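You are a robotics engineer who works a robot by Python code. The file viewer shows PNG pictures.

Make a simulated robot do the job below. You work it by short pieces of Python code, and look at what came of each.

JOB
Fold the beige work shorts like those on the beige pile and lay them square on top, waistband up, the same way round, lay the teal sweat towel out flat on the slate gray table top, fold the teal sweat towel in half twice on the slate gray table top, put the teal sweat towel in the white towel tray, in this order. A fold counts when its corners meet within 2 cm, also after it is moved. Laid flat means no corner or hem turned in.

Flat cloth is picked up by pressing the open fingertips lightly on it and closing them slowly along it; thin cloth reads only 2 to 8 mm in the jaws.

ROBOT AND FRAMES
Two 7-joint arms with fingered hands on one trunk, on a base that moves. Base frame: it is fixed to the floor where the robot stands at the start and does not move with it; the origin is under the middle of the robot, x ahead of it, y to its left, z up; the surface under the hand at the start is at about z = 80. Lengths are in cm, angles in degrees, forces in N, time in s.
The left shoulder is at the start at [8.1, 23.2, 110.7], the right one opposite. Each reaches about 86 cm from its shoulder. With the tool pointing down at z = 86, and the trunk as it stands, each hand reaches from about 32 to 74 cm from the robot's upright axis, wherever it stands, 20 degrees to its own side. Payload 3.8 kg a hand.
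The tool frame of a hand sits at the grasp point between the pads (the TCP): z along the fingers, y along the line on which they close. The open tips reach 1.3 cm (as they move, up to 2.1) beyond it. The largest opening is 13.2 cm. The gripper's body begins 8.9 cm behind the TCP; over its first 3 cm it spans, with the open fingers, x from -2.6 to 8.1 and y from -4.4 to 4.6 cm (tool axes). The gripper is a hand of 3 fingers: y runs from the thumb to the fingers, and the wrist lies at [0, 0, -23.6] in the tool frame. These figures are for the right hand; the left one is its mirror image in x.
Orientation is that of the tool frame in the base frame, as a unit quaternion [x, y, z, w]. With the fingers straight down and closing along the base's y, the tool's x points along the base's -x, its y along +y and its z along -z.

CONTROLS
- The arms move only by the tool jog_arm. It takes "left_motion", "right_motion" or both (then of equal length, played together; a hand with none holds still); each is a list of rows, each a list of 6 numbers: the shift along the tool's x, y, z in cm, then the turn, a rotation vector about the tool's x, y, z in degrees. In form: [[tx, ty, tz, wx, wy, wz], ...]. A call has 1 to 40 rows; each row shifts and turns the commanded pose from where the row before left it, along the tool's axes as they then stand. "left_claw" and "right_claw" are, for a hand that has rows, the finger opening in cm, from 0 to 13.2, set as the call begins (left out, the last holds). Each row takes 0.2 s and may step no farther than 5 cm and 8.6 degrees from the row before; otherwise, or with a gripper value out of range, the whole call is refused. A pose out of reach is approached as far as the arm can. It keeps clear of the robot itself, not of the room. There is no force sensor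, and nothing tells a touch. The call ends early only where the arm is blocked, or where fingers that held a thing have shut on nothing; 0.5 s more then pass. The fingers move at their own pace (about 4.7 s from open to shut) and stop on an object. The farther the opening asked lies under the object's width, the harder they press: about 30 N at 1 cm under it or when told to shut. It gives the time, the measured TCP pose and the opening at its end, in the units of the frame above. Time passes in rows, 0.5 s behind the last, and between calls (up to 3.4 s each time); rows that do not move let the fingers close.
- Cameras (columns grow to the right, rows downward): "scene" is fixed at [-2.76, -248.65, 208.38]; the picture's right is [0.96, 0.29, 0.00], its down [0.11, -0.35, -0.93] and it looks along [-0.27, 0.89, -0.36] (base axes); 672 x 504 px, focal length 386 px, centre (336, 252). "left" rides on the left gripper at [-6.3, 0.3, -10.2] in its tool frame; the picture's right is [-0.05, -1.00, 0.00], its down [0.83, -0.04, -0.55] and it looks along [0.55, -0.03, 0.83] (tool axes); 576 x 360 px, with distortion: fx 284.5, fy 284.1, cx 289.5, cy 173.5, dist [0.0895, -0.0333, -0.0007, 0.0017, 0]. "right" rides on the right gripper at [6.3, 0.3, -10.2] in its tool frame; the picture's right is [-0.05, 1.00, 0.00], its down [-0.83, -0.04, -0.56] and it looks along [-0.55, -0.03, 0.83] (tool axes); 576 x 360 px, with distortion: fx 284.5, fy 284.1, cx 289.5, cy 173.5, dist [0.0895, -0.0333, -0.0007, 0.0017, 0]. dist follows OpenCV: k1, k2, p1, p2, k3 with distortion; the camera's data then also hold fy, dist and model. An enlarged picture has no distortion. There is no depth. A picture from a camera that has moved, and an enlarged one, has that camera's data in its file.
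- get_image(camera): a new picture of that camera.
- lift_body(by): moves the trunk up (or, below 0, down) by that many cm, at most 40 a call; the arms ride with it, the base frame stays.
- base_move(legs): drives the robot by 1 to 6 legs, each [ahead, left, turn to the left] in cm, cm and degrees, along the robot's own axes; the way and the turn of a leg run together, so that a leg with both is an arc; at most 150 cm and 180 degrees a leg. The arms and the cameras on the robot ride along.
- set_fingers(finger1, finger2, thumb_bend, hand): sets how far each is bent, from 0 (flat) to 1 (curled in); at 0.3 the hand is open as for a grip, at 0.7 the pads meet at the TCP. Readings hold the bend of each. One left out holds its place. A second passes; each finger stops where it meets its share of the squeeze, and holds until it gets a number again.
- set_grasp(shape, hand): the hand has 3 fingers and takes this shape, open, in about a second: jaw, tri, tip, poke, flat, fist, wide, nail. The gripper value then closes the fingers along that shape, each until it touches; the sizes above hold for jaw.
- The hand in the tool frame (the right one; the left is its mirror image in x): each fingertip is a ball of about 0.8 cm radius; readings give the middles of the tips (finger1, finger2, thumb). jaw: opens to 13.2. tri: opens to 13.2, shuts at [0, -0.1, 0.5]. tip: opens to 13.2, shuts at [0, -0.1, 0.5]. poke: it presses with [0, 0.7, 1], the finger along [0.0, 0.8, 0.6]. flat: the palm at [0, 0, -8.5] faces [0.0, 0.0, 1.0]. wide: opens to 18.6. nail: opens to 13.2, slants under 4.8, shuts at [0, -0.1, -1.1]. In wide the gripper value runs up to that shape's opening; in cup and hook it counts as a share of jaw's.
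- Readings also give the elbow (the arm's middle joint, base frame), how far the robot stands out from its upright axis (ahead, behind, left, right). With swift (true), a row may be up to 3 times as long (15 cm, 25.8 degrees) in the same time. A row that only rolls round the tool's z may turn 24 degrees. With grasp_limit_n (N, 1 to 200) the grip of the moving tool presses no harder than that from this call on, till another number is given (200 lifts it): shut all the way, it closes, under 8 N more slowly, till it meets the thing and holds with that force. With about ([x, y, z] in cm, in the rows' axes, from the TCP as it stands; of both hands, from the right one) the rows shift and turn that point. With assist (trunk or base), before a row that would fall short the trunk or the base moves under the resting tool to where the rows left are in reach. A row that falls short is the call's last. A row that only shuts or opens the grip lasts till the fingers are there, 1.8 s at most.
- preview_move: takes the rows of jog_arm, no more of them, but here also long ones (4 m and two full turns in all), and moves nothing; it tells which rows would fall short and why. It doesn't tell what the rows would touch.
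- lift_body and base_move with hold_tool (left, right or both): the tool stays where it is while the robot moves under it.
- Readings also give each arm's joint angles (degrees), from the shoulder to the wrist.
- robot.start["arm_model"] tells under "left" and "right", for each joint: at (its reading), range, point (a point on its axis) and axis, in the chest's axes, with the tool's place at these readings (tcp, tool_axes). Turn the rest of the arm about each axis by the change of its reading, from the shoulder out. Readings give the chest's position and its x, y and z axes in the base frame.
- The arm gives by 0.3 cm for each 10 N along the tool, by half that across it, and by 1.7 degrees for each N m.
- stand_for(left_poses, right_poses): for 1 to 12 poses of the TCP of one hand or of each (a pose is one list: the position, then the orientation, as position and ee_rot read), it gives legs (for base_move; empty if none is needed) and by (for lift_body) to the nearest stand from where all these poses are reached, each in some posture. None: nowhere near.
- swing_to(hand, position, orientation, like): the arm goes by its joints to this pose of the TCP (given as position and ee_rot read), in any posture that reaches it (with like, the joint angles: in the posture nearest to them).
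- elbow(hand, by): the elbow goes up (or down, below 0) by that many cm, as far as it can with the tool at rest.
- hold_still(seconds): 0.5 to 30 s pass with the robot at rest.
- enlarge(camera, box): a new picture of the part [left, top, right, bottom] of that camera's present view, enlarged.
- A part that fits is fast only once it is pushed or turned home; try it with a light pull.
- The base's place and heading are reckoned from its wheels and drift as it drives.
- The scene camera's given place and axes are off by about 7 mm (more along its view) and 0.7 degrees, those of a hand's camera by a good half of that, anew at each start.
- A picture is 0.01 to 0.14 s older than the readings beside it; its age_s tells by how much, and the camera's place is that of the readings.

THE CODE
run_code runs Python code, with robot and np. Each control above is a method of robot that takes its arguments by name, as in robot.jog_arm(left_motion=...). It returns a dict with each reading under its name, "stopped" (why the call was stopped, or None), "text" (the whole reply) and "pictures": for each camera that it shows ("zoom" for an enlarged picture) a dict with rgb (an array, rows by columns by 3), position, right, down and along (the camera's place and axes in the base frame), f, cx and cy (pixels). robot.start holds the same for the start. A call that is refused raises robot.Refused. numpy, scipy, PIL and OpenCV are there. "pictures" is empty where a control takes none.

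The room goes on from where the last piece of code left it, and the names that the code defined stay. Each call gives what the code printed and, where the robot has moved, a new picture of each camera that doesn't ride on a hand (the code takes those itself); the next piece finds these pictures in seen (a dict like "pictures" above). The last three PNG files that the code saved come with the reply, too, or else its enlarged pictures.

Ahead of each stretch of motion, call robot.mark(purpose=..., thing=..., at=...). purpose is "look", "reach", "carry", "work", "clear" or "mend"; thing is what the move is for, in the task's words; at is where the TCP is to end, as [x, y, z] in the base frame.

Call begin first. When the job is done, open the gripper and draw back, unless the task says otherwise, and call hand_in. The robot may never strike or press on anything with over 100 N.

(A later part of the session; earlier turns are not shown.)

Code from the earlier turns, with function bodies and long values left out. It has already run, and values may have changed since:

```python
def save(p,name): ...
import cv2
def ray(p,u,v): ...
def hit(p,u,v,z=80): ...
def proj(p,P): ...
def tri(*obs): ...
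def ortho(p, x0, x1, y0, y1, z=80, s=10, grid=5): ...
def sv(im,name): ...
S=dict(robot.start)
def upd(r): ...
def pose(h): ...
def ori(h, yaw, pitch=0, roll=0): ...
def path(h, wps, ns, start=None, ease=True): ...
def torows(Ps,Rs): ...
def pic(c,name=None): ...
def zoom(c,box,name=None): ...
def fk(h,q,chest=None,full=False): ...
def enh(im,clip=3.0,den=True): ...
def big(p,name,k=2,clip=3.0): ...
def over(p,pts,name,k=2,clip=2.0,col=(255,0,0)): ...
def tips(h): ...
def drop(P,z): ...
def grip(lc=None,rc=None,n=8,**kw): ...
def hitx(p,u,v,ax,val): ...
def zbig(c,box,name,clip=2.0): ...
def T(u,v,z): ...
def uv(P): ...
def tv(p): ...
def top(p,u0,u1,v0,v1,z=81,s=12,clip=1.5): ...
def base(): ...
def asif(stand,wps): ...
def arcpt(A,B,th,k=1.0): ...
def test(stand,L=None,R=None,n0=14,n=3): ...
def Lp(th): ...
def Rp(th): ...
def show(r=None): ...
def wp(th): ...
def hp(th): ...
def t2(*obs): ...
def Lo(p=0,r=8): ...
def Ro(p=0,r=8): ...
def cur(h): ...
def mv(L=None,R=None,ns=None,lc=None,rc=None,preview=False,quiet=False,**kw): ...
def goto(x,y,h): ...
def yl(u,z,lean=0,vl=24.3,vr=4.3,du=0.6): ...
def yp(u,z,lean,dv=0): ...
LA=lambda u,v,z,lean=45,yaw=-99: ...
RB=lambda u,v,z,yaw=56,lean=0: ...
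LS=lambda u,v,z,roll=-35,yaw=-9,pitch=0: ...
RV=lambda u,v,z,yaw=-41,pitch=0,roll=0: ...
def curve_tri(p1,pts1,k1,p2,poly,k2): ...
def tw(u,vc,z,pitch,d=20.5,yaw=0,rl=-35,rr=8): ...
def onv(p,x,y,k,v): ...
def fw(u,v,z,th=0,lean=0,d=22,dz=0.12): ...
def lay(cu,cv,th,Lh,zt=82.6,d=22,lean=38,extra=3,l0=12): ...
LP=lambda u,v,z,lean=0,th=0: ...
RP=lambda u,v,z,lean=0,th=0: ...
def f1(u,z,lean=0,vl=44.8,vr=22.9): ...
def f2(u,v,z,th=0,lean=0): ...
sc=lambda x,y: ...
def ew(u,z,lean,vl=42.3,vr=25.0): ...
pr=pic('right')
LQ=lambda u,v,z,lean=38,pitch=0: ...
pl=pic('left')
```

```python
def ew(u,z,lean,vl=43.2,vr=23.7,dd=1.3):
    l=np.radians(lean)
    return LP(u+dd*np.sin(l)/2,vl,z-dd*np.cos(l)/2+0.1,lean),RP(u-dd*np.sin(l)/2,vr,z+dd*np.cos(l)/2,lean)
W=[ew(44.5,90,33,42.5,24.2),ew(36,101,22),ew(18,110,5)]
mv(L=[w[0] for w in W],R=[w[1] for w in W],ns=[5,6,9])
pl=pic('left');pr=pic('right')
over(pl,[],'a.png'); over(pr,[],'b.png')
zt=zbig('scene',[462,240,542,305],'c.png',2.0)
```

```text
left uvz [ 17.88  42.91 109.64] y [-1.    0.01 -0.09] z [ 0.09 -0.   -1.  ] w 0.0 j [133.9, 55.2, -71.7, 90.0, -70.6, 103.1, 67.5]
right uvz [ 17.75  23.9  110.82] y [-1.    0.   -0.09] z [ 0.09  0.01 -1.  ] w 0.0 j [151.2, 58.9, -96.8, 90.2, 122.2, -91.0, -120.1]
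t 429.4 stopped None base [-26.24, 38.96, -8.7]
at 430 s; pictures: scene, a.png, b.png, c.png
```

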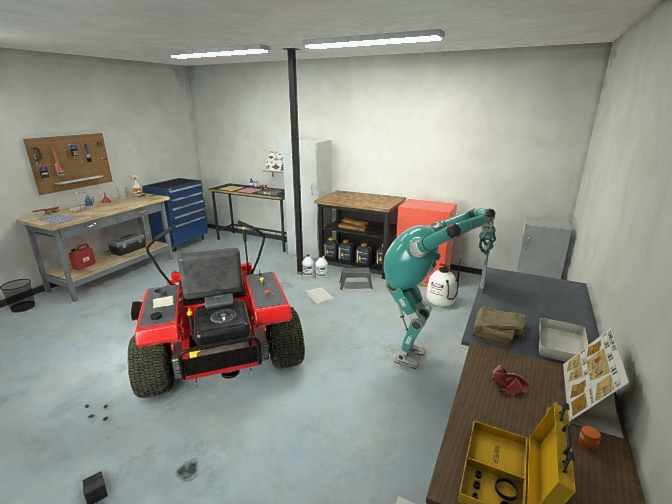

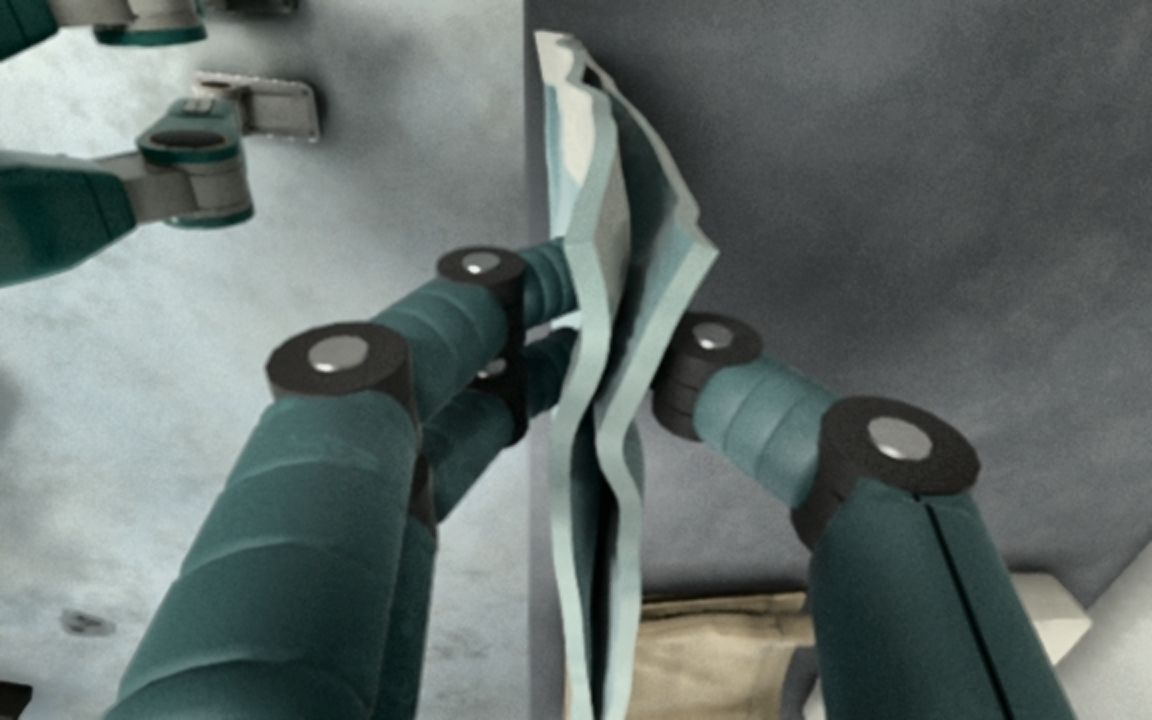

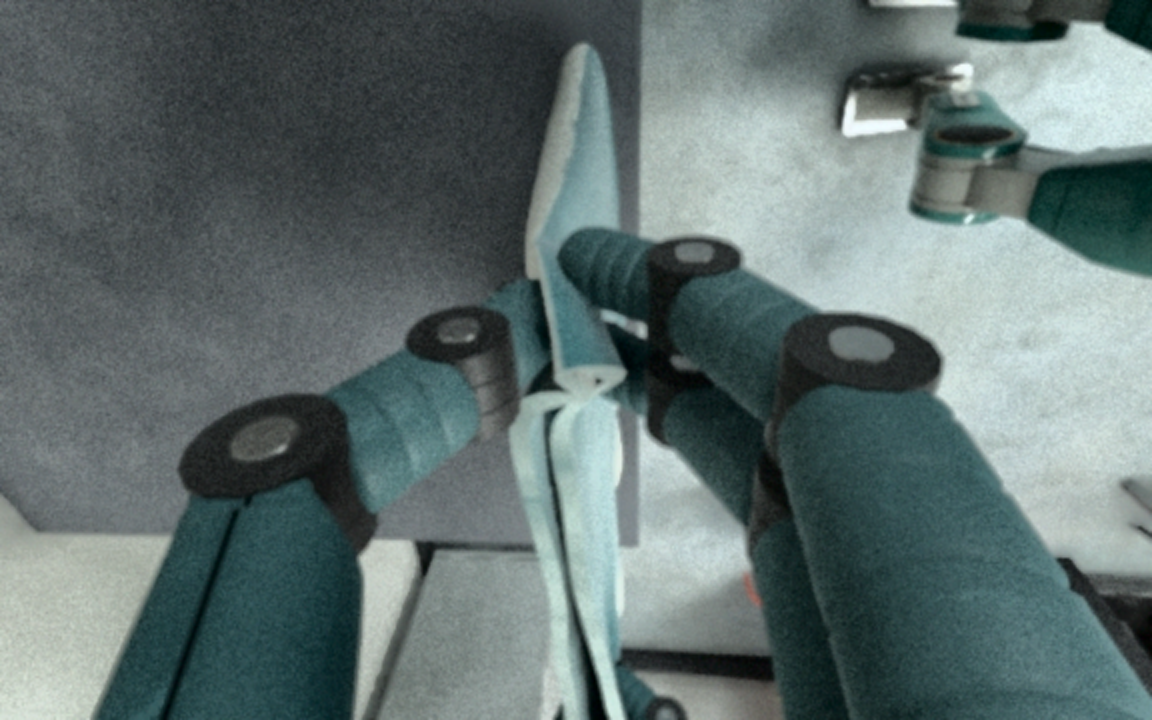

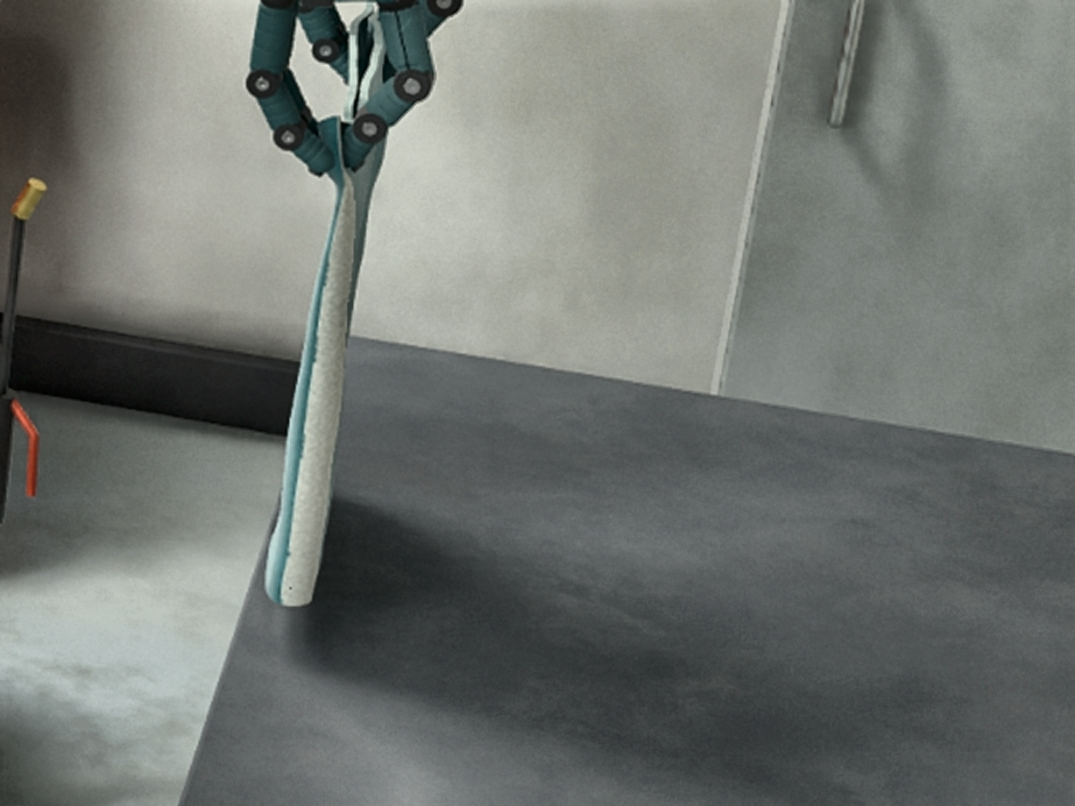

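```python
print('edge',uv(hit(pl,262.5,10,80.15)),uv(hit(pr,320,10,80.15)))
W=[ew(19.5,107.3,0),ew(24.5,102.8,-8),ew(30,97.2,-3),ew(31,92,18),ew(27,87.8,36),ew(23,85.2,43)]
robot.mark(purpose='work',thing='teal sweat towel',at=[float(x) for x in T(22,43.2,84)])
mv(L=[w[0] for w in W],R=[w[1] for w in W],ns=[4,5,5,5,5,4])
pl=pic('left');pr=pic('right')
over(pl,[],'a.png'); over(pr,[],'b.png')
zt=zbig('scene',[468,270,516,306],'c.png',2.5)
```

```text
edge [17.29 45.94 80.15] [16.74 21.13 80.15]
left uvz [23.37 42.86 85.07] y [-0.73  0.   -0.68] z [ 0.68 -0.01 -0.73] w 0.0 j [112.5, 54.6, -94.3, 122.0, -138.8, 77.0, 104.9]
right uvz [22.44 23.97 85.86] y [-0.73  0.01 -0.68] z [ 0.68  0.01 -0.73] w 0.0 j [132.1, 53.3, -117.1, 125.1, 43.6, -64.9, -60.9]
t 436.5 stopped None base [-26.23, 38.96, -8.7]
at 437 s; pictures: scene, a.png, b.png, c.png
```

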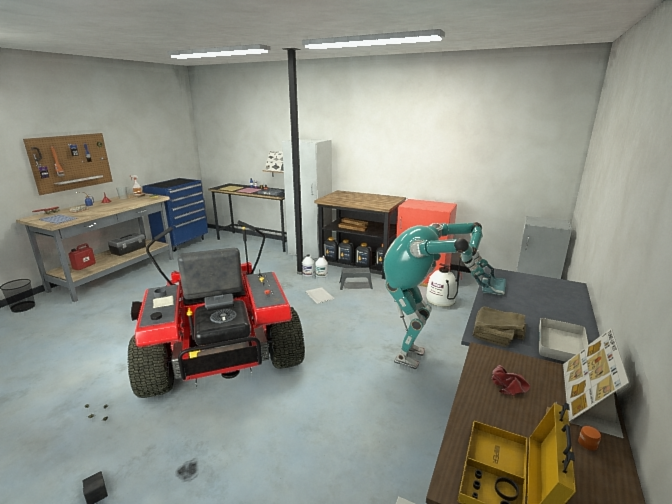

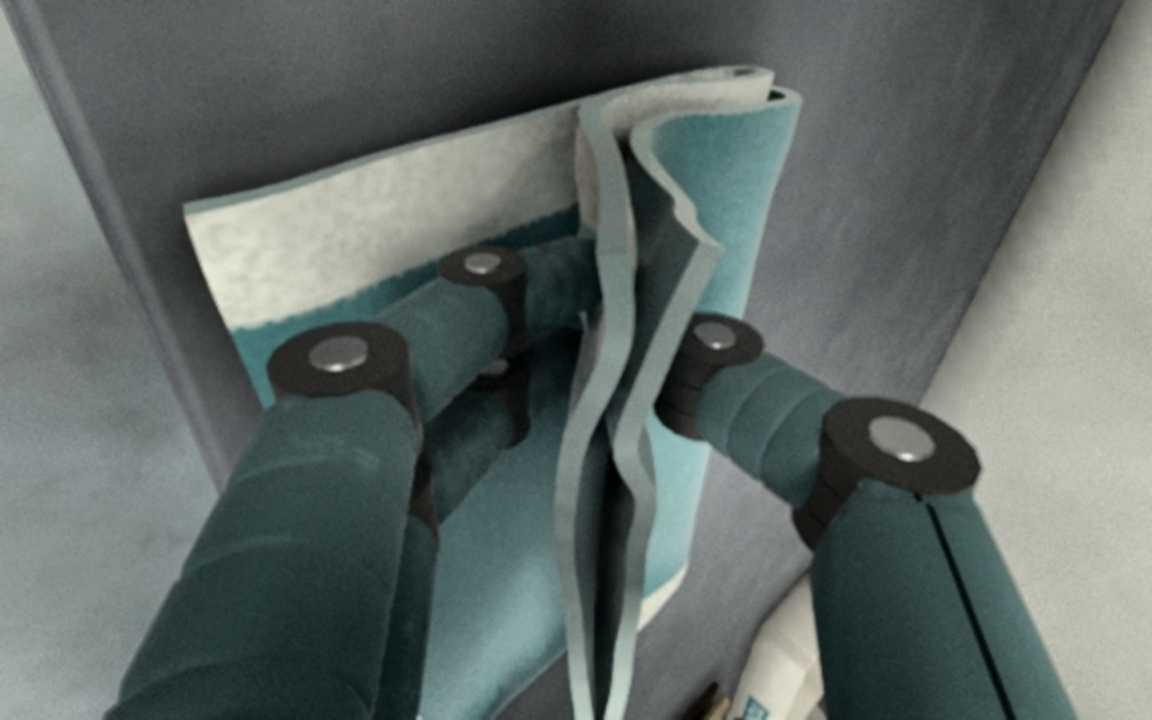

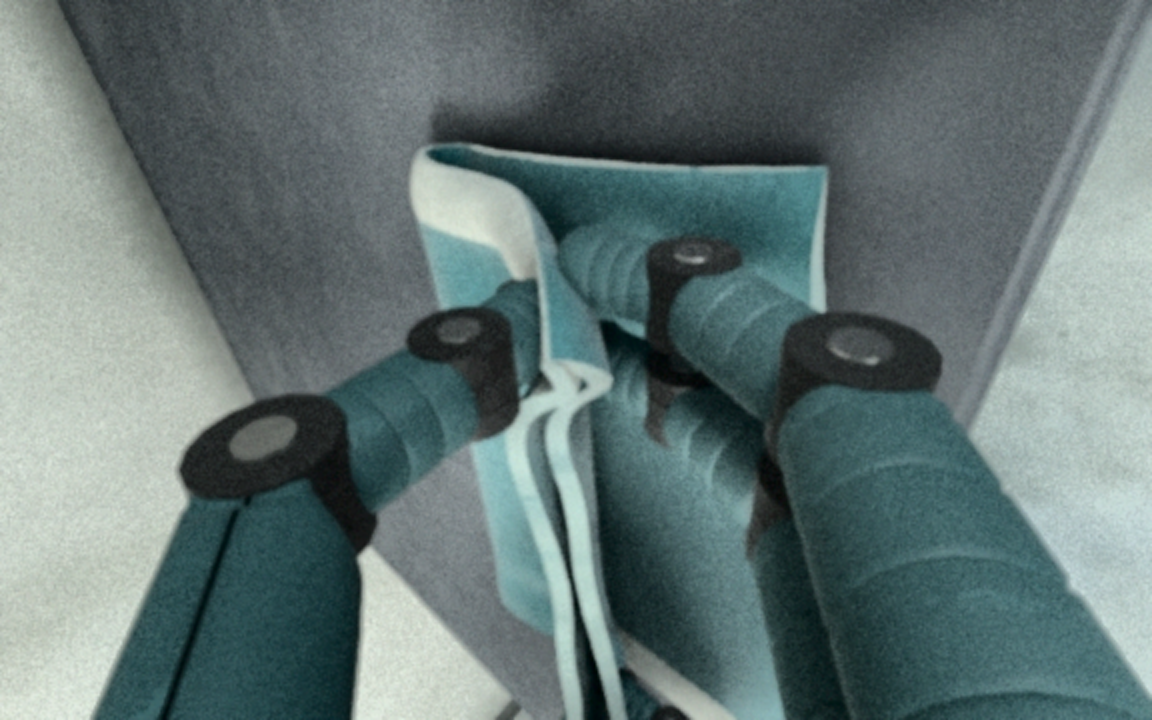

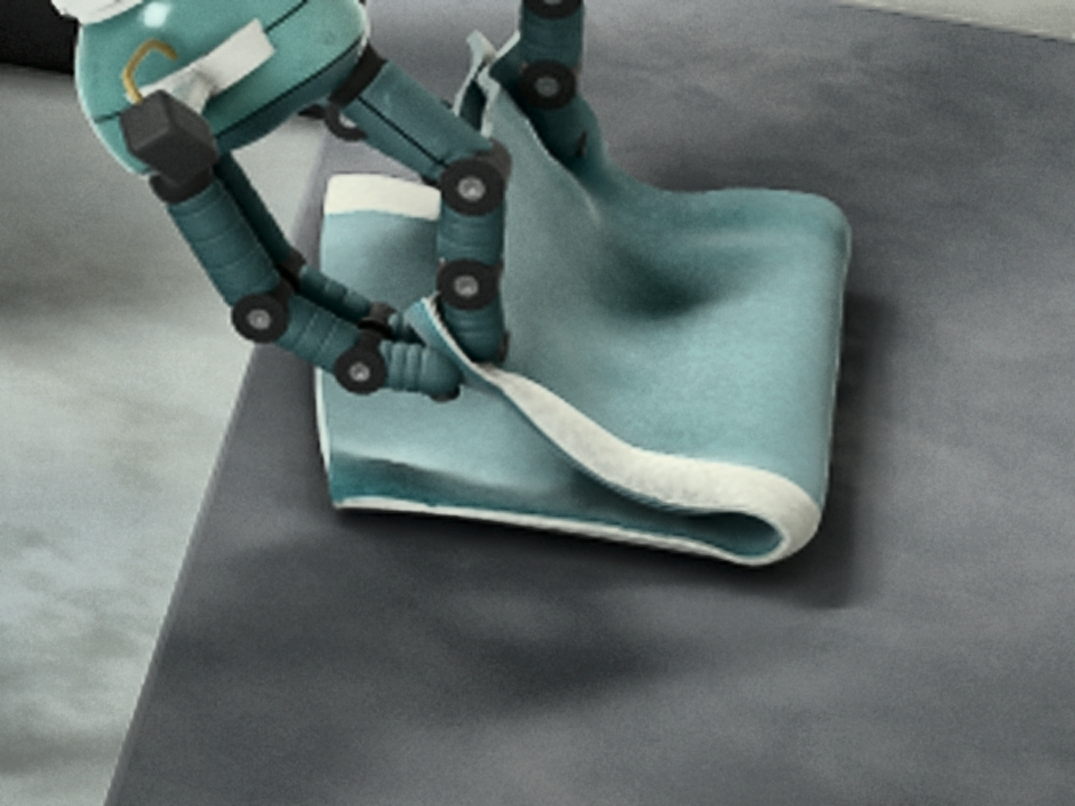

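```python
H=lambda p,x,y,z:np.round(uv(hit(p,x/2,y/2,z)),2)
print('L2',H(pl,187,213,81.0),'edge',H(pl,60,100,80.15),H(pl,205,400,80.15))
print('low apex',H(pr,826,168,80.5),'low edge',H(pr,822,300,81.4),'edge',H(pr,1075,130,80.15))
print('inner',H(pl,773,73,81.3),'outer',H(pl,802,97,81.5),'right fold',H(pr,413,170,81.6))
zl=zbig('left',[330,20,420,76],'a.png',3.0)
zl3=zbig('left',[70,70,190,175],'b.png',3.0)
# flap lengths above the pinch, from the scene view
tp=tips('right'); pp=(proj(zt,tp)+.5)*1.6; print(pp, (proj(zt,tips('left'))+.5)*1.6)
```

```text
L2 [17.96 45.19 81.  ] edge [17.06 46.85 80.15] [17.27 40.97 80.15]
low apex [20.07 21.61 80.5 ] low edge [19.26 24.16 81.4 ] edge [16.35 20.56 80.15]
inner [35.34 46.18 81.3 ] outer [37.33 45.29 81.5 ] right fold [35.06 23.8  81.6 ]
[[350.86 393.19]
 [359.21 362.5 ]
 [391.19 353.19]] [[446.11 168.73]
 [437.8  195.74]
 [479.64 160.85]]
at 437 s; pictures: a.png, b.png
```

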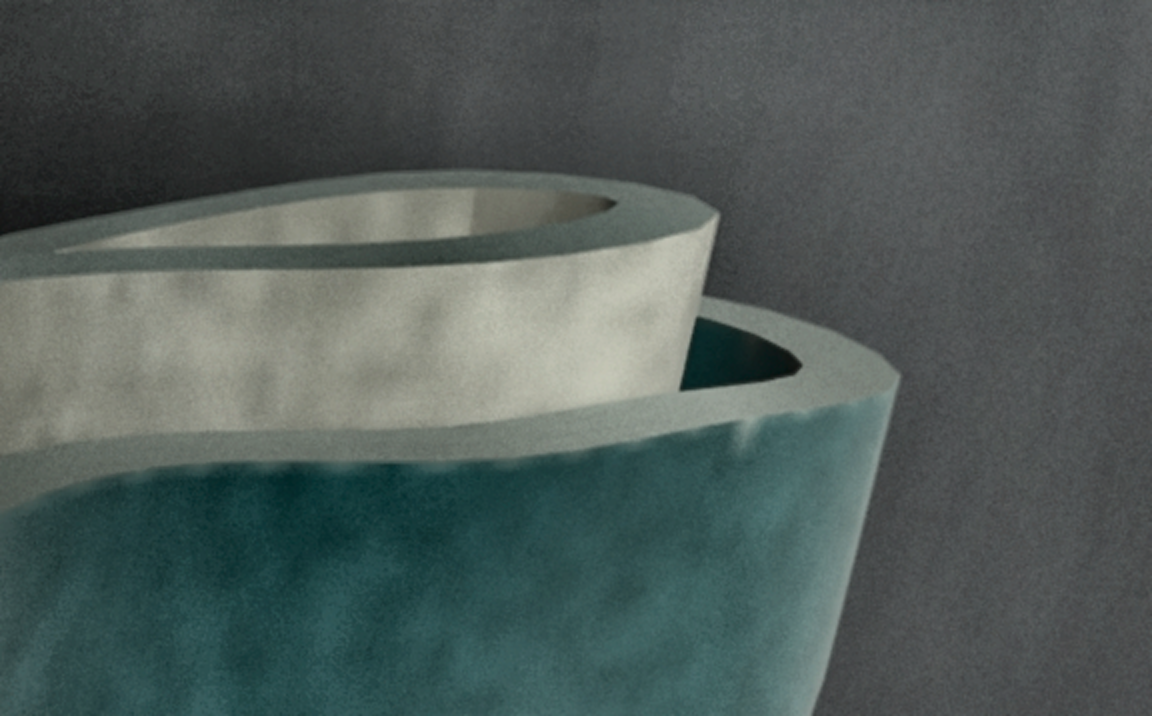

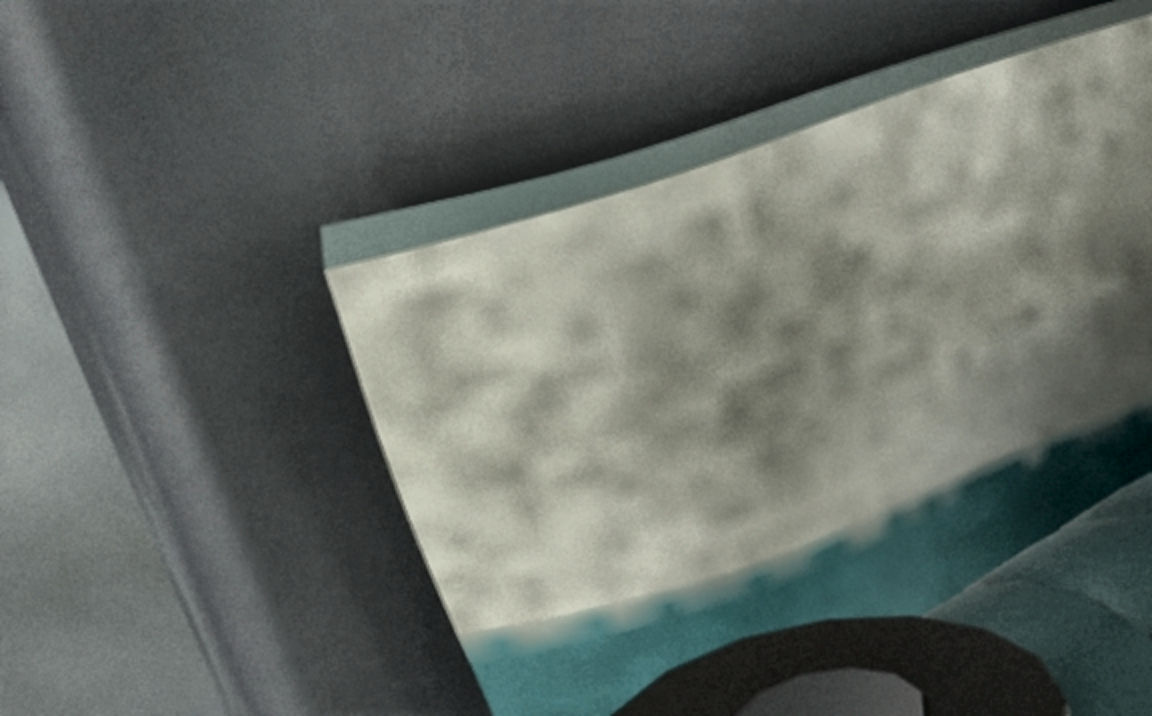

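```python
obs=np.array([[436,376]]); off=obs[0]-pp[0]; print(off)
def tool(h,P):
    p,R=pose(h); return np.round(R.inv().apply(T(*P)-p),2)
for n,h,a,b in(('L3','left',(476,33),(pl,615,252,2)),('L4','left',(522,33),(pl,712,248,2)),('apex','right',(424,300),(pr,553,367,2)),('low apex','right',(338,508),(pr,826,168,2)),('L2','left',(329,176),(pl,187,213,2))):
    P,e=t2(sc(*a),b); print(n,P,e,tool(h,P))
```

```text
[ 85.14 -17.19]
L3 [21.16 46.04 87.57] [0.19, 0.19] [-3.16 -0.08 -3.36]
L4 [22.62 45.84 88.  ] [0.24, 0.24] [-2.97 -1.44 -2.68]
apex [21.79 23.77 87.28] [0.03, 0.03] [ 0.19 -0.5  -1.48]
low apex [20.2  21.68 80.4 ] [0.09, 0.09] [2.35 5.34 2.47]
L2 [17.47 45.37 81.59] [0.4, 0.4] [-2.49  6.69 -1.48]
at 437 s; pictures: none, as the robot has not moved
```

```python
mv(L=[LP(22.0,42.0,83.9,44)],R=[RP(22.3,22.6,84.2,44)],ns=[4])
pl=pic('left');pr=pic('right')
sv(np.hstack([enh(pl['rgb'],2,False),enh(pr['rgb'],2,False)]),'a.png')
robot.mark(purpose='clear',thing='teal sweat towel',at=[float(x) for x in T(20,50,85)])
mv(L=[LP(22.8,42.2,84.7,44),LP(22.6,45.5,84.8,44),LP(21.5,49.5,84.9,44)],R=[RP(23.1,22.4,85.0,44),RP(22.9,20.5,85.1,44),RP(21.8,17.5,85.2,44)],ns=[5,4,4],lc=3.2,rc=3.2)
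pl=pic('left');pr=pic('right')
sv(np.hstack([cv2.resize(enh(p['rgb'],2,False),None,fx=1.3,fy=1.3) for p in(pl,pr)]),'b.png')
zt=zbig('scene',[468,270,516,306],'c.png',2.5)
```

```text
left uvz [21.89 41.72 84.1 ] y [-0.72  0.   -0.69] z [ 0.69 -0.   -0.72] w 0.0 j [111.1, 51.8, -94.6, 123.7, -141.7, 80.5, 108.3]
right uvz [22.18 22.82 84.38] y [-0.72  0.   -0.69] z [ 0.69  0.01 -0.72] w 0.0 j [129.6, 54.1, -118.5, 126.4, 38.3, -65.9, -58.9]
t 437.8 stopped None base [-26.23, 38.97, -8.7]
left uvz [21.4  49.45 85.  ] y [-0.72  0.   -0.69] z [ 0.69  0.   -0.72] w 3.2 j [109.4, 66.7, -95.8, 131.0, -144.1, 74.7, 104.0]
right uvz [21.65 17.49 85.15] y [-0.72  0.   -0.69] z [ 0.69 -0.   -0.72] w 3.23 j [130.3, 64.1, -121.8, 130.9, 34.8, -63.2, -62.4]
t 441.2 stopped None base [-26.24, 38.96, -8.7]
at 441 s; pictures: scene, a.png, b.png, c.png
```

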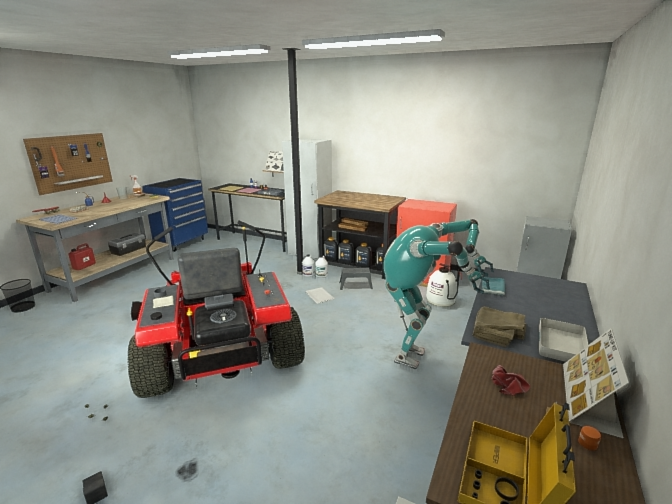

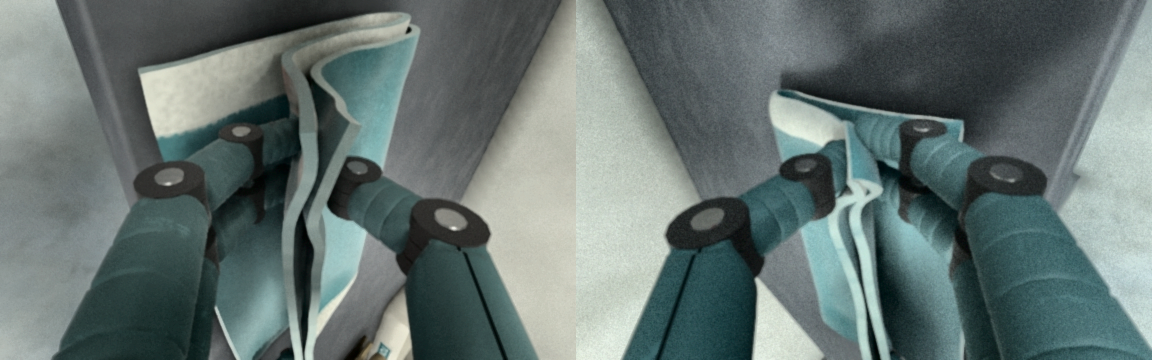

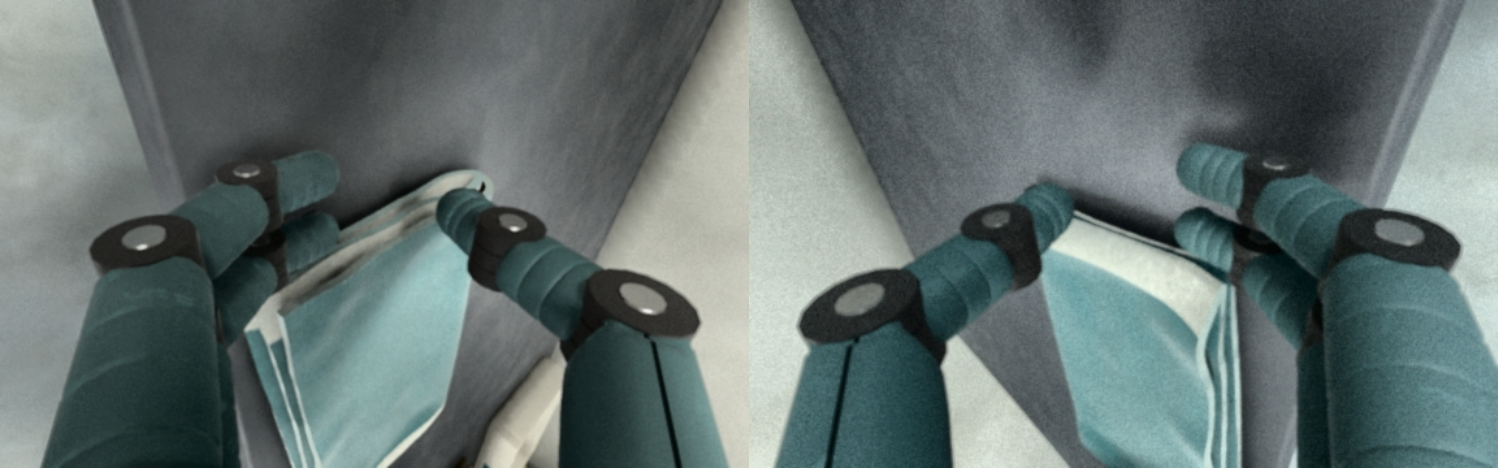

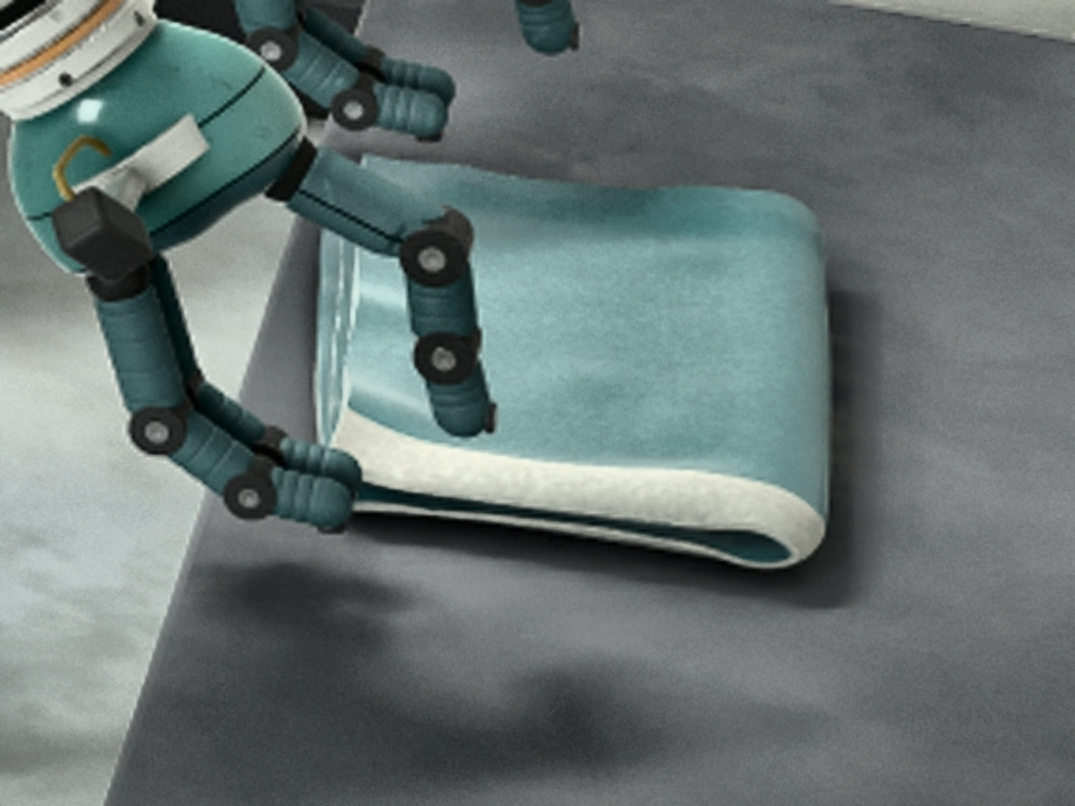

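```python
robot.mark(purpose='reach',thing='teal sweat towel',at=[float(x) for x in T(16,44,83)])
W=[(LP(17.5,48.5,84.5,50),RP(17.5,19,84.6,50)),(LP(15.0,45.5,82.5,56),RP(15.0,22,82.5,56))]
r=mv(L=[w[0] for w in W],R=[w[1] for w in W],ns=[3,4],lc=5,rc=5)
pl=pic('left');pr=pic('right')
over(pl,[],'a.png'); over(pr,[],'b.png')
zt=zbig('scene',[474,280,510,307],'c.png',2.5)
```

```text
left uvz [14.98 45.42 82.63] y [-0.56  0.   -0.83] z [ 0.83  0.   -0.56] w 4.96 j [112.9, 49.1, -113.4, 140.1, -163.4, 96.7, 130.3]
right uvz [14.89 22.05 82.5 ] y [-0.56  0.   -0.83] z [ 0.83 -0.   -0.56] w 4.99 j [119.2, 47.5, -121.2, 140.7, 17.4, -94.0, -42.7]
t 443.2 stopped None base [-26.24, 38.97, -8.7]
at 443 s; pictures: scene, a.png, b.png, c.png
```

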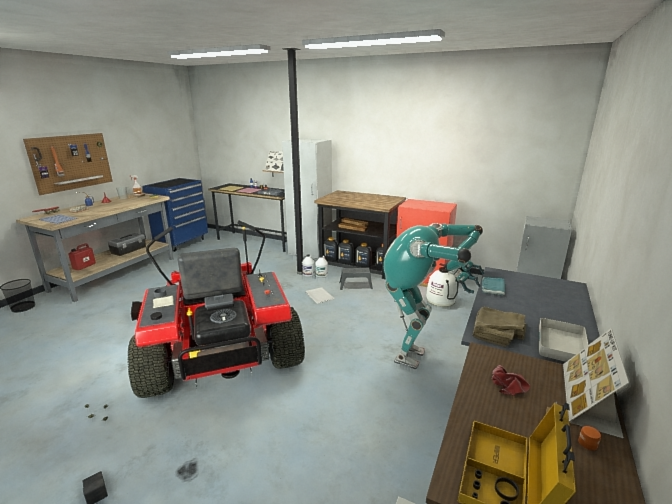

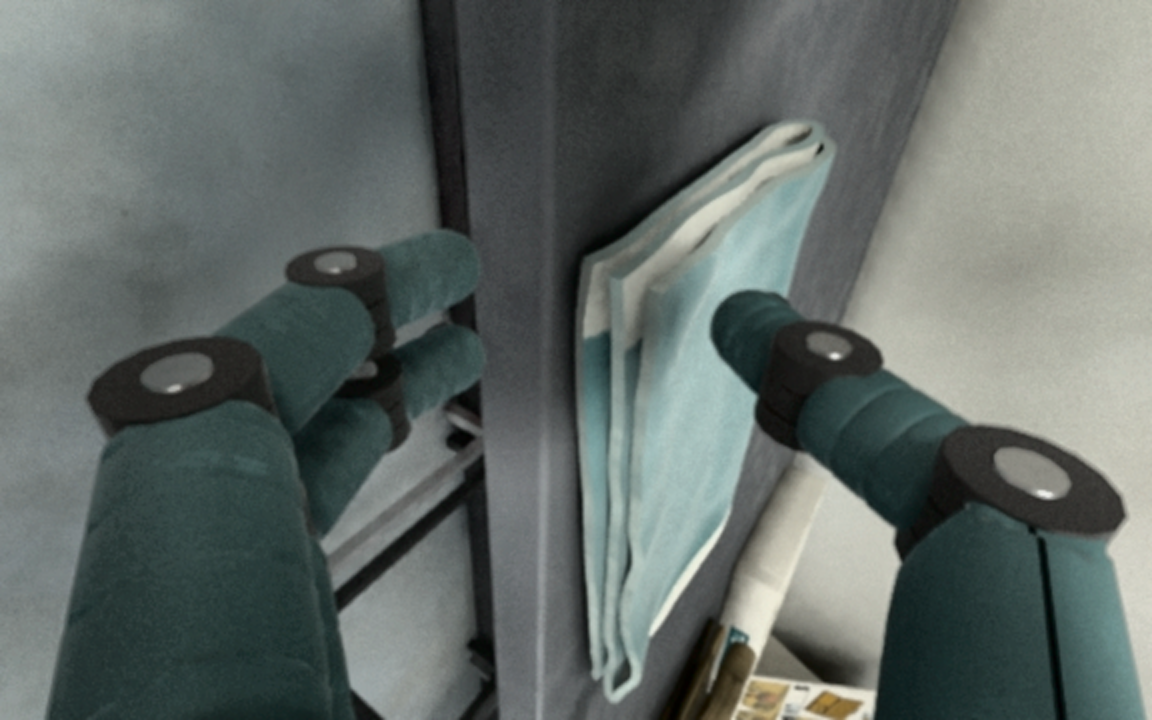

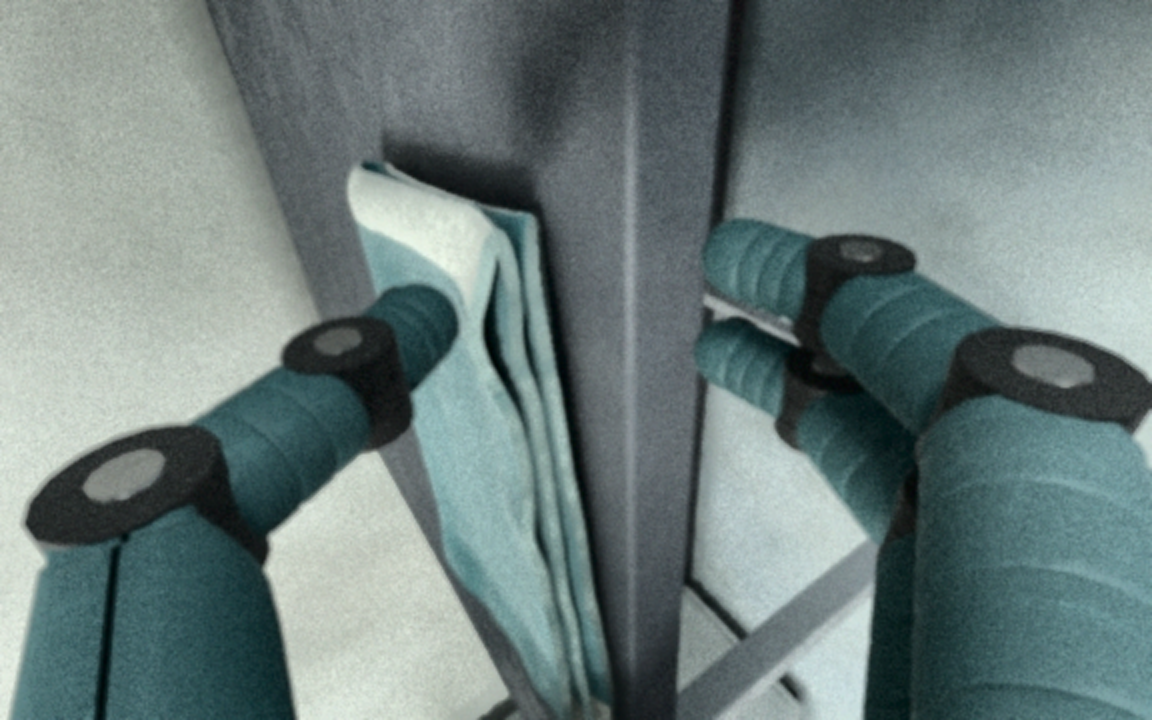

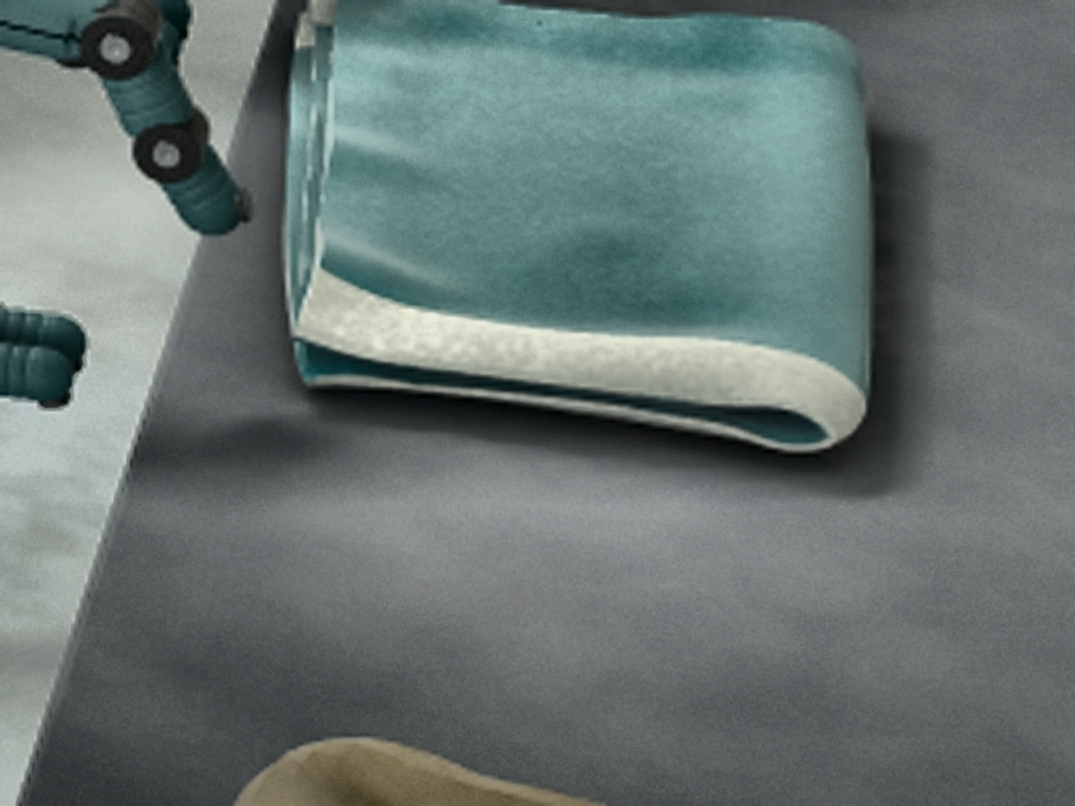

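```python
zs1=zoom('left',[270,110,360,185]); 
im=zs1['rgb'].astype(float); im=np.clip((im/255)**0.6*255,0,255).astype(np.uint8)
sv(cv2.resize(enh(im,3,False),None,fx=2,fy=2,interpolation=cv2.INTER_CUBIC),'a.png')
zs2=zoom('left',[270,290,350,355]); 
im=zs2['rgb'].astype(float); im=np.clip((im/255)**0.6*255,0,255).astype(np.uint8)
sv(cv2.resize(enh(im,3,False),None,fx=2,fy=2,interpolation=cv2.INTER_CUBIC),'b.png')
zt2=zbig('scene',[476,273,496,288],'c.png',2.5)
```

```text
at 443 s; pictures: a.png, b.png, c.png
```

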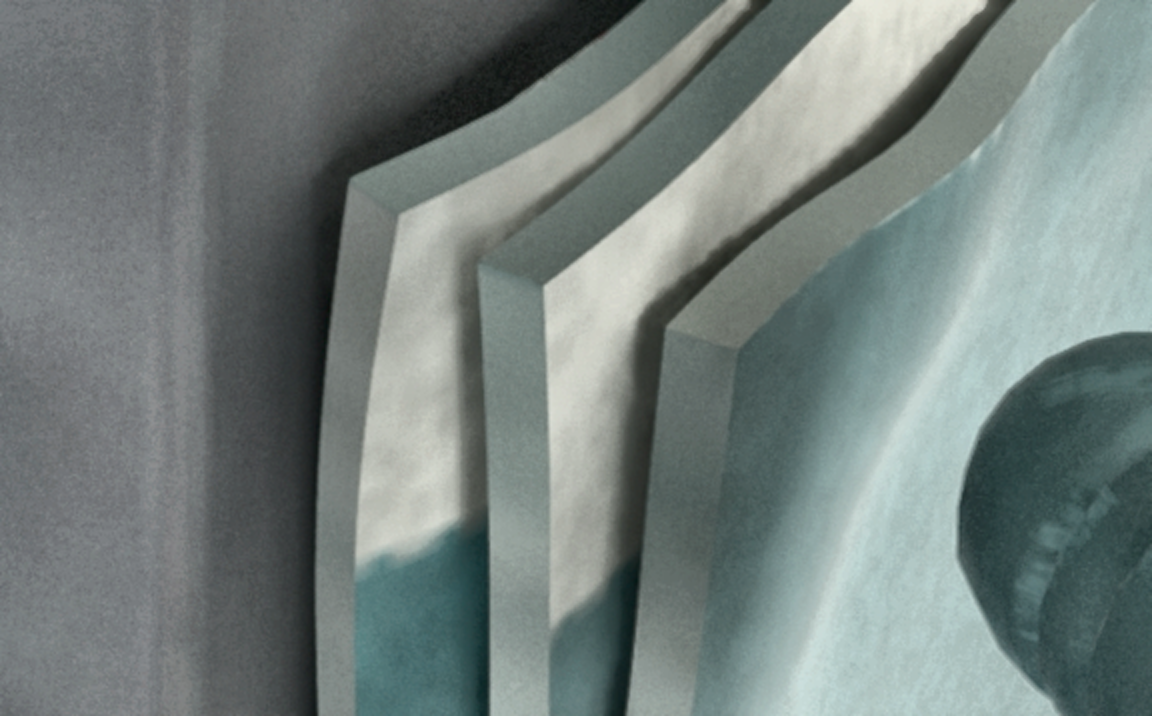

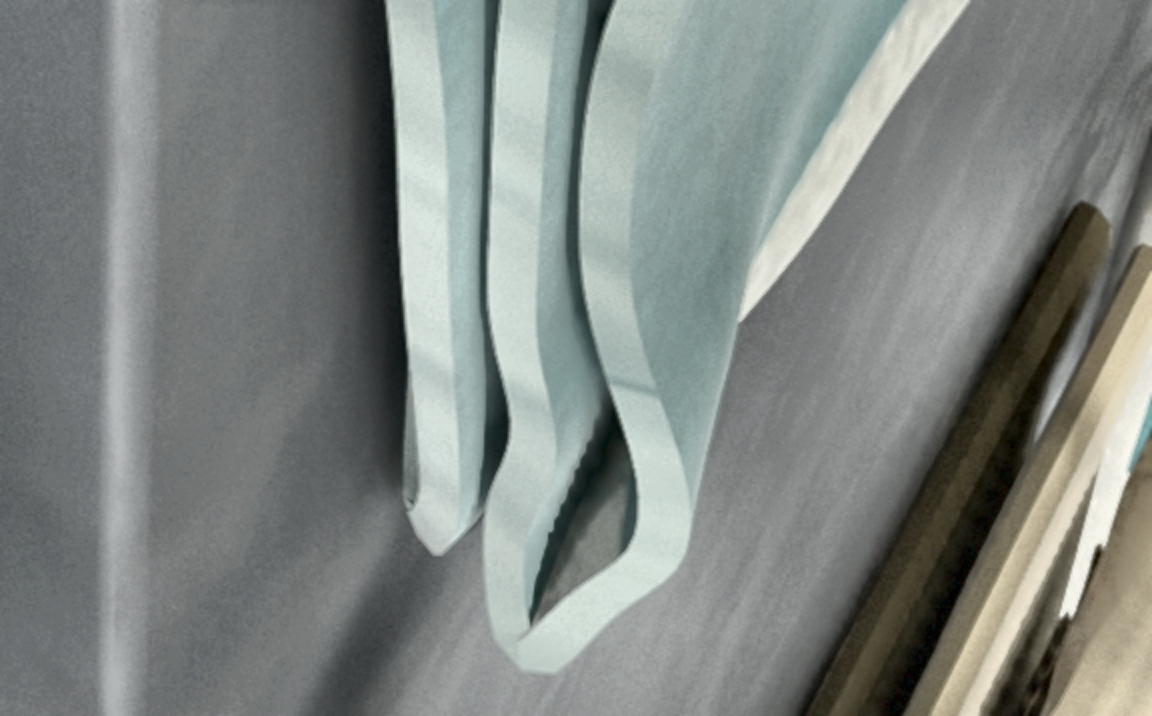

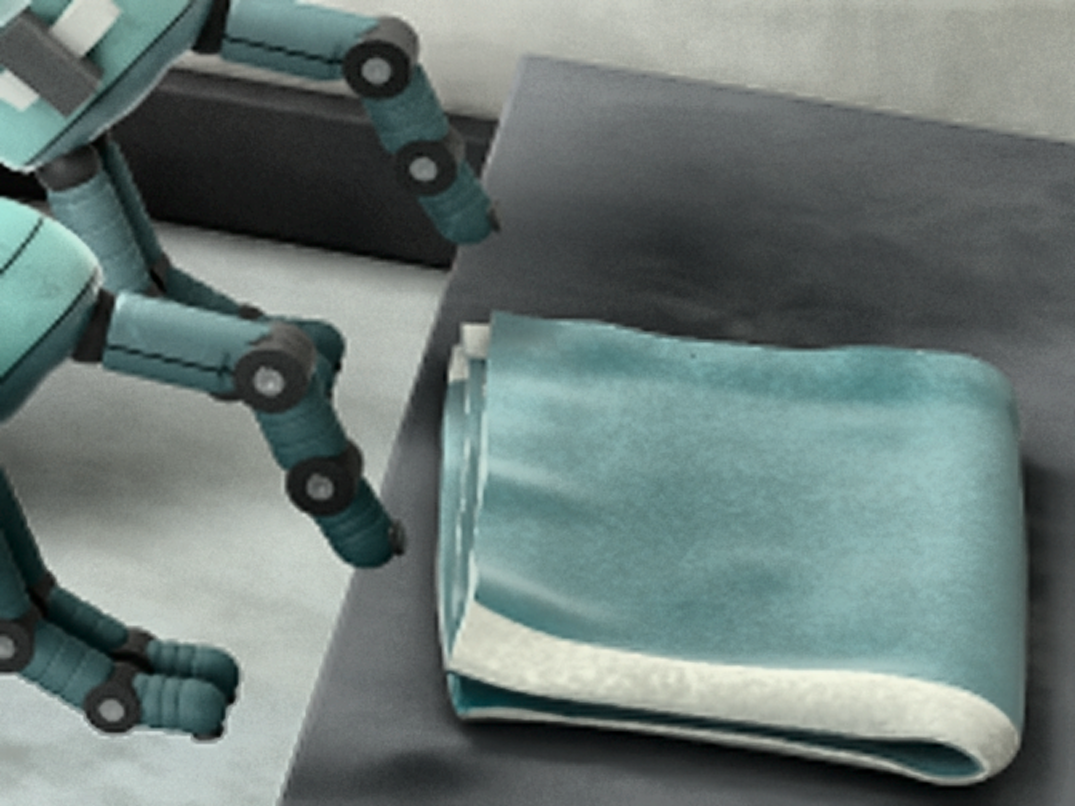

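```python
robot.mark(purpose='look',thing='teal sweat towel',at=[float(x) for x in T(13,55,77)])
mv(L=[LP(13.3,50,81,52),LP(13,55,76.8,49)],ns=[3,4])
pl=pic('left'); over(pl,[T(17.9,45.3,80.6)],'a.png')
c=proj(pl,np.array([T(19,45.3,81)]))[0]; print(c)
zs1=zoom('left',[c[0]-48,c[1]-30,c[0]+48,c[1]+30]); 
im=zs1['rgb'].astype(float); im=np.clip((im/255)**0.6*255,0,255).astype(np.uint8)
sv(cv2.resize(enh(im,3,False),None,fx=2,fy=2,interpolation=cv2.INTER_CUBIC),'b.png')
```

```text
PREVIEW max step 2.00 turn 1.33
left hand would fall short: row 4, 5, 6 (row 4: joint 3, 4, 5 at its end (1 is at the shoulder); short by 1.0 cm and 1.0 degrees; another posture of the arm reaches the last pose; with assist the robot looks for a place from which the rows are in reach)
Traceback (most recent call last):
  File "code155", line 3, in <module>
    mv(L=[LP(13.3,50,81,52),LP(13,55,76.8,49)],ns=[3,4])
    ~~^^^^^^^^^^^^^^^^^^^^^^^^^^^^^^^^^^^^^^^^^^^^^^^^^^
  File "code74", line 16, in mv
    raise RuntimeError('not run')
RuntimeError: not run
at 443 s; pictures: scene
```

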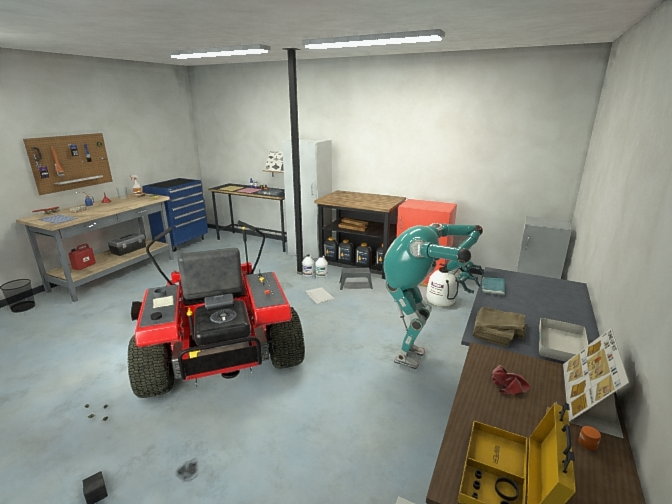

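```python
P=T(16.5,51,84.0); Rr=ori('left',-99,45,28)
print('cam',uv(P+Rr.apply([-6.3,0.3,-10.2])),'tips',uv(P+Rr.apply(np.array(S['left_fingertips']))))
mv(L=[(P,Rr)],ns=[9])
pl=pic('left'); over(pl,[T(17.9,45.3,80.6)],'a.png')
c=proj(pl,np.array([T(19,45.3,81)]))[0]; print(c)
zs1=zoom('left',[c[0]-48,c[1]-30,c[0]+48,c[1]+30]); 
im=zs1['rgb'].astype(float); im=np.clip((im/255)**0.6*255,0,255).astype(np.uint8)
sv(cv2.resize(enh(im,3,False),None,fx=2,fy=2,interpolation=cv2.INTER_CUBIC),'b.png')
```

```text
cam [11.48 61.74 85.81] tips [[13.79 50.36 81.82]
 [13.85 48.72 83.45]
 [19.59 51.87 84.83]]
PREVIEW max step 0.87 turn 5.85
left hand would fall short: row 2, 3 (row 2: joint 5 at its end (1 is at the shoulder); short by 0.3 cm and 3.0 degrees; another posture of the arm reaches the last pose; with assist the robot looks for a place from which the rows are in reach)
Traceback (most recent call last):
  File "code156", line 4, in <module>
    mv(L=[(P,Rr)],ns=[9])
    ~~^^^^^^^^^^^^^^^^^^^
  File "code74", line 16, in mv
    raise RuntimeError('not run')
RuntimeError: not run
at 443 s; pictures: scene
```

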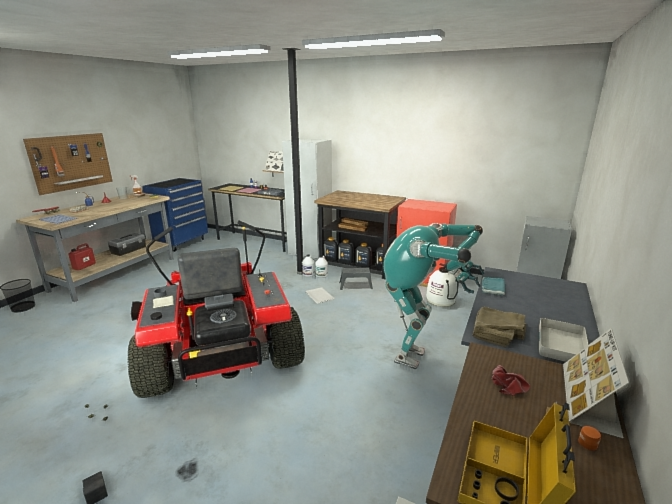

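```python
mv(L=[(T(17,48.5,84.5),ori('left',-99,8,30)),(T(19.5,51.5,84.3),ori('left',-99,46,5))],ns=[5,7])
pl=pic('left'); over(pl,[T(17.9,45.3,80.6)],'a.png')
c=proj(pl,np.array([T(19.3,45.3,81)]))[0]; print(c)
zs1=zoom('left',[c[0]-48,c[1]-30,c[0]+48,c[1]+30]); 
im=zs1['rgb'].astype(float); im=np.clip((im/255)**0.6*255,0,255).astype(np.uint8)
sv(cv2.resize(enh(im,3,False),None,fx=2,fy=2,interpolation=cv2.INTER_CUBIC),'b.png')
```

```text
left uvz [19.54 51.43 84.44] y [-1.   -0.06 -0.06] z [ 0.08 -0.72 -0.69] w 4.96 j [101.3, 82.9, -93.2, 101.8, -36.7, 40.0, 10.6]
right uvz [14.91 22.02 82.52] y [-0.56  0.   -0.83] z [ 0.83 -0.   -0.56] w 4.99 j [119.3, 47.7, -121.2, 140.8, 17.5, -94.0, -42.7]
t 446.1 stopped None base [-26.23, 38.97, -8.7]
[275.55 132.88]
at 446 s; pictures: scene, a.png, b.png
```

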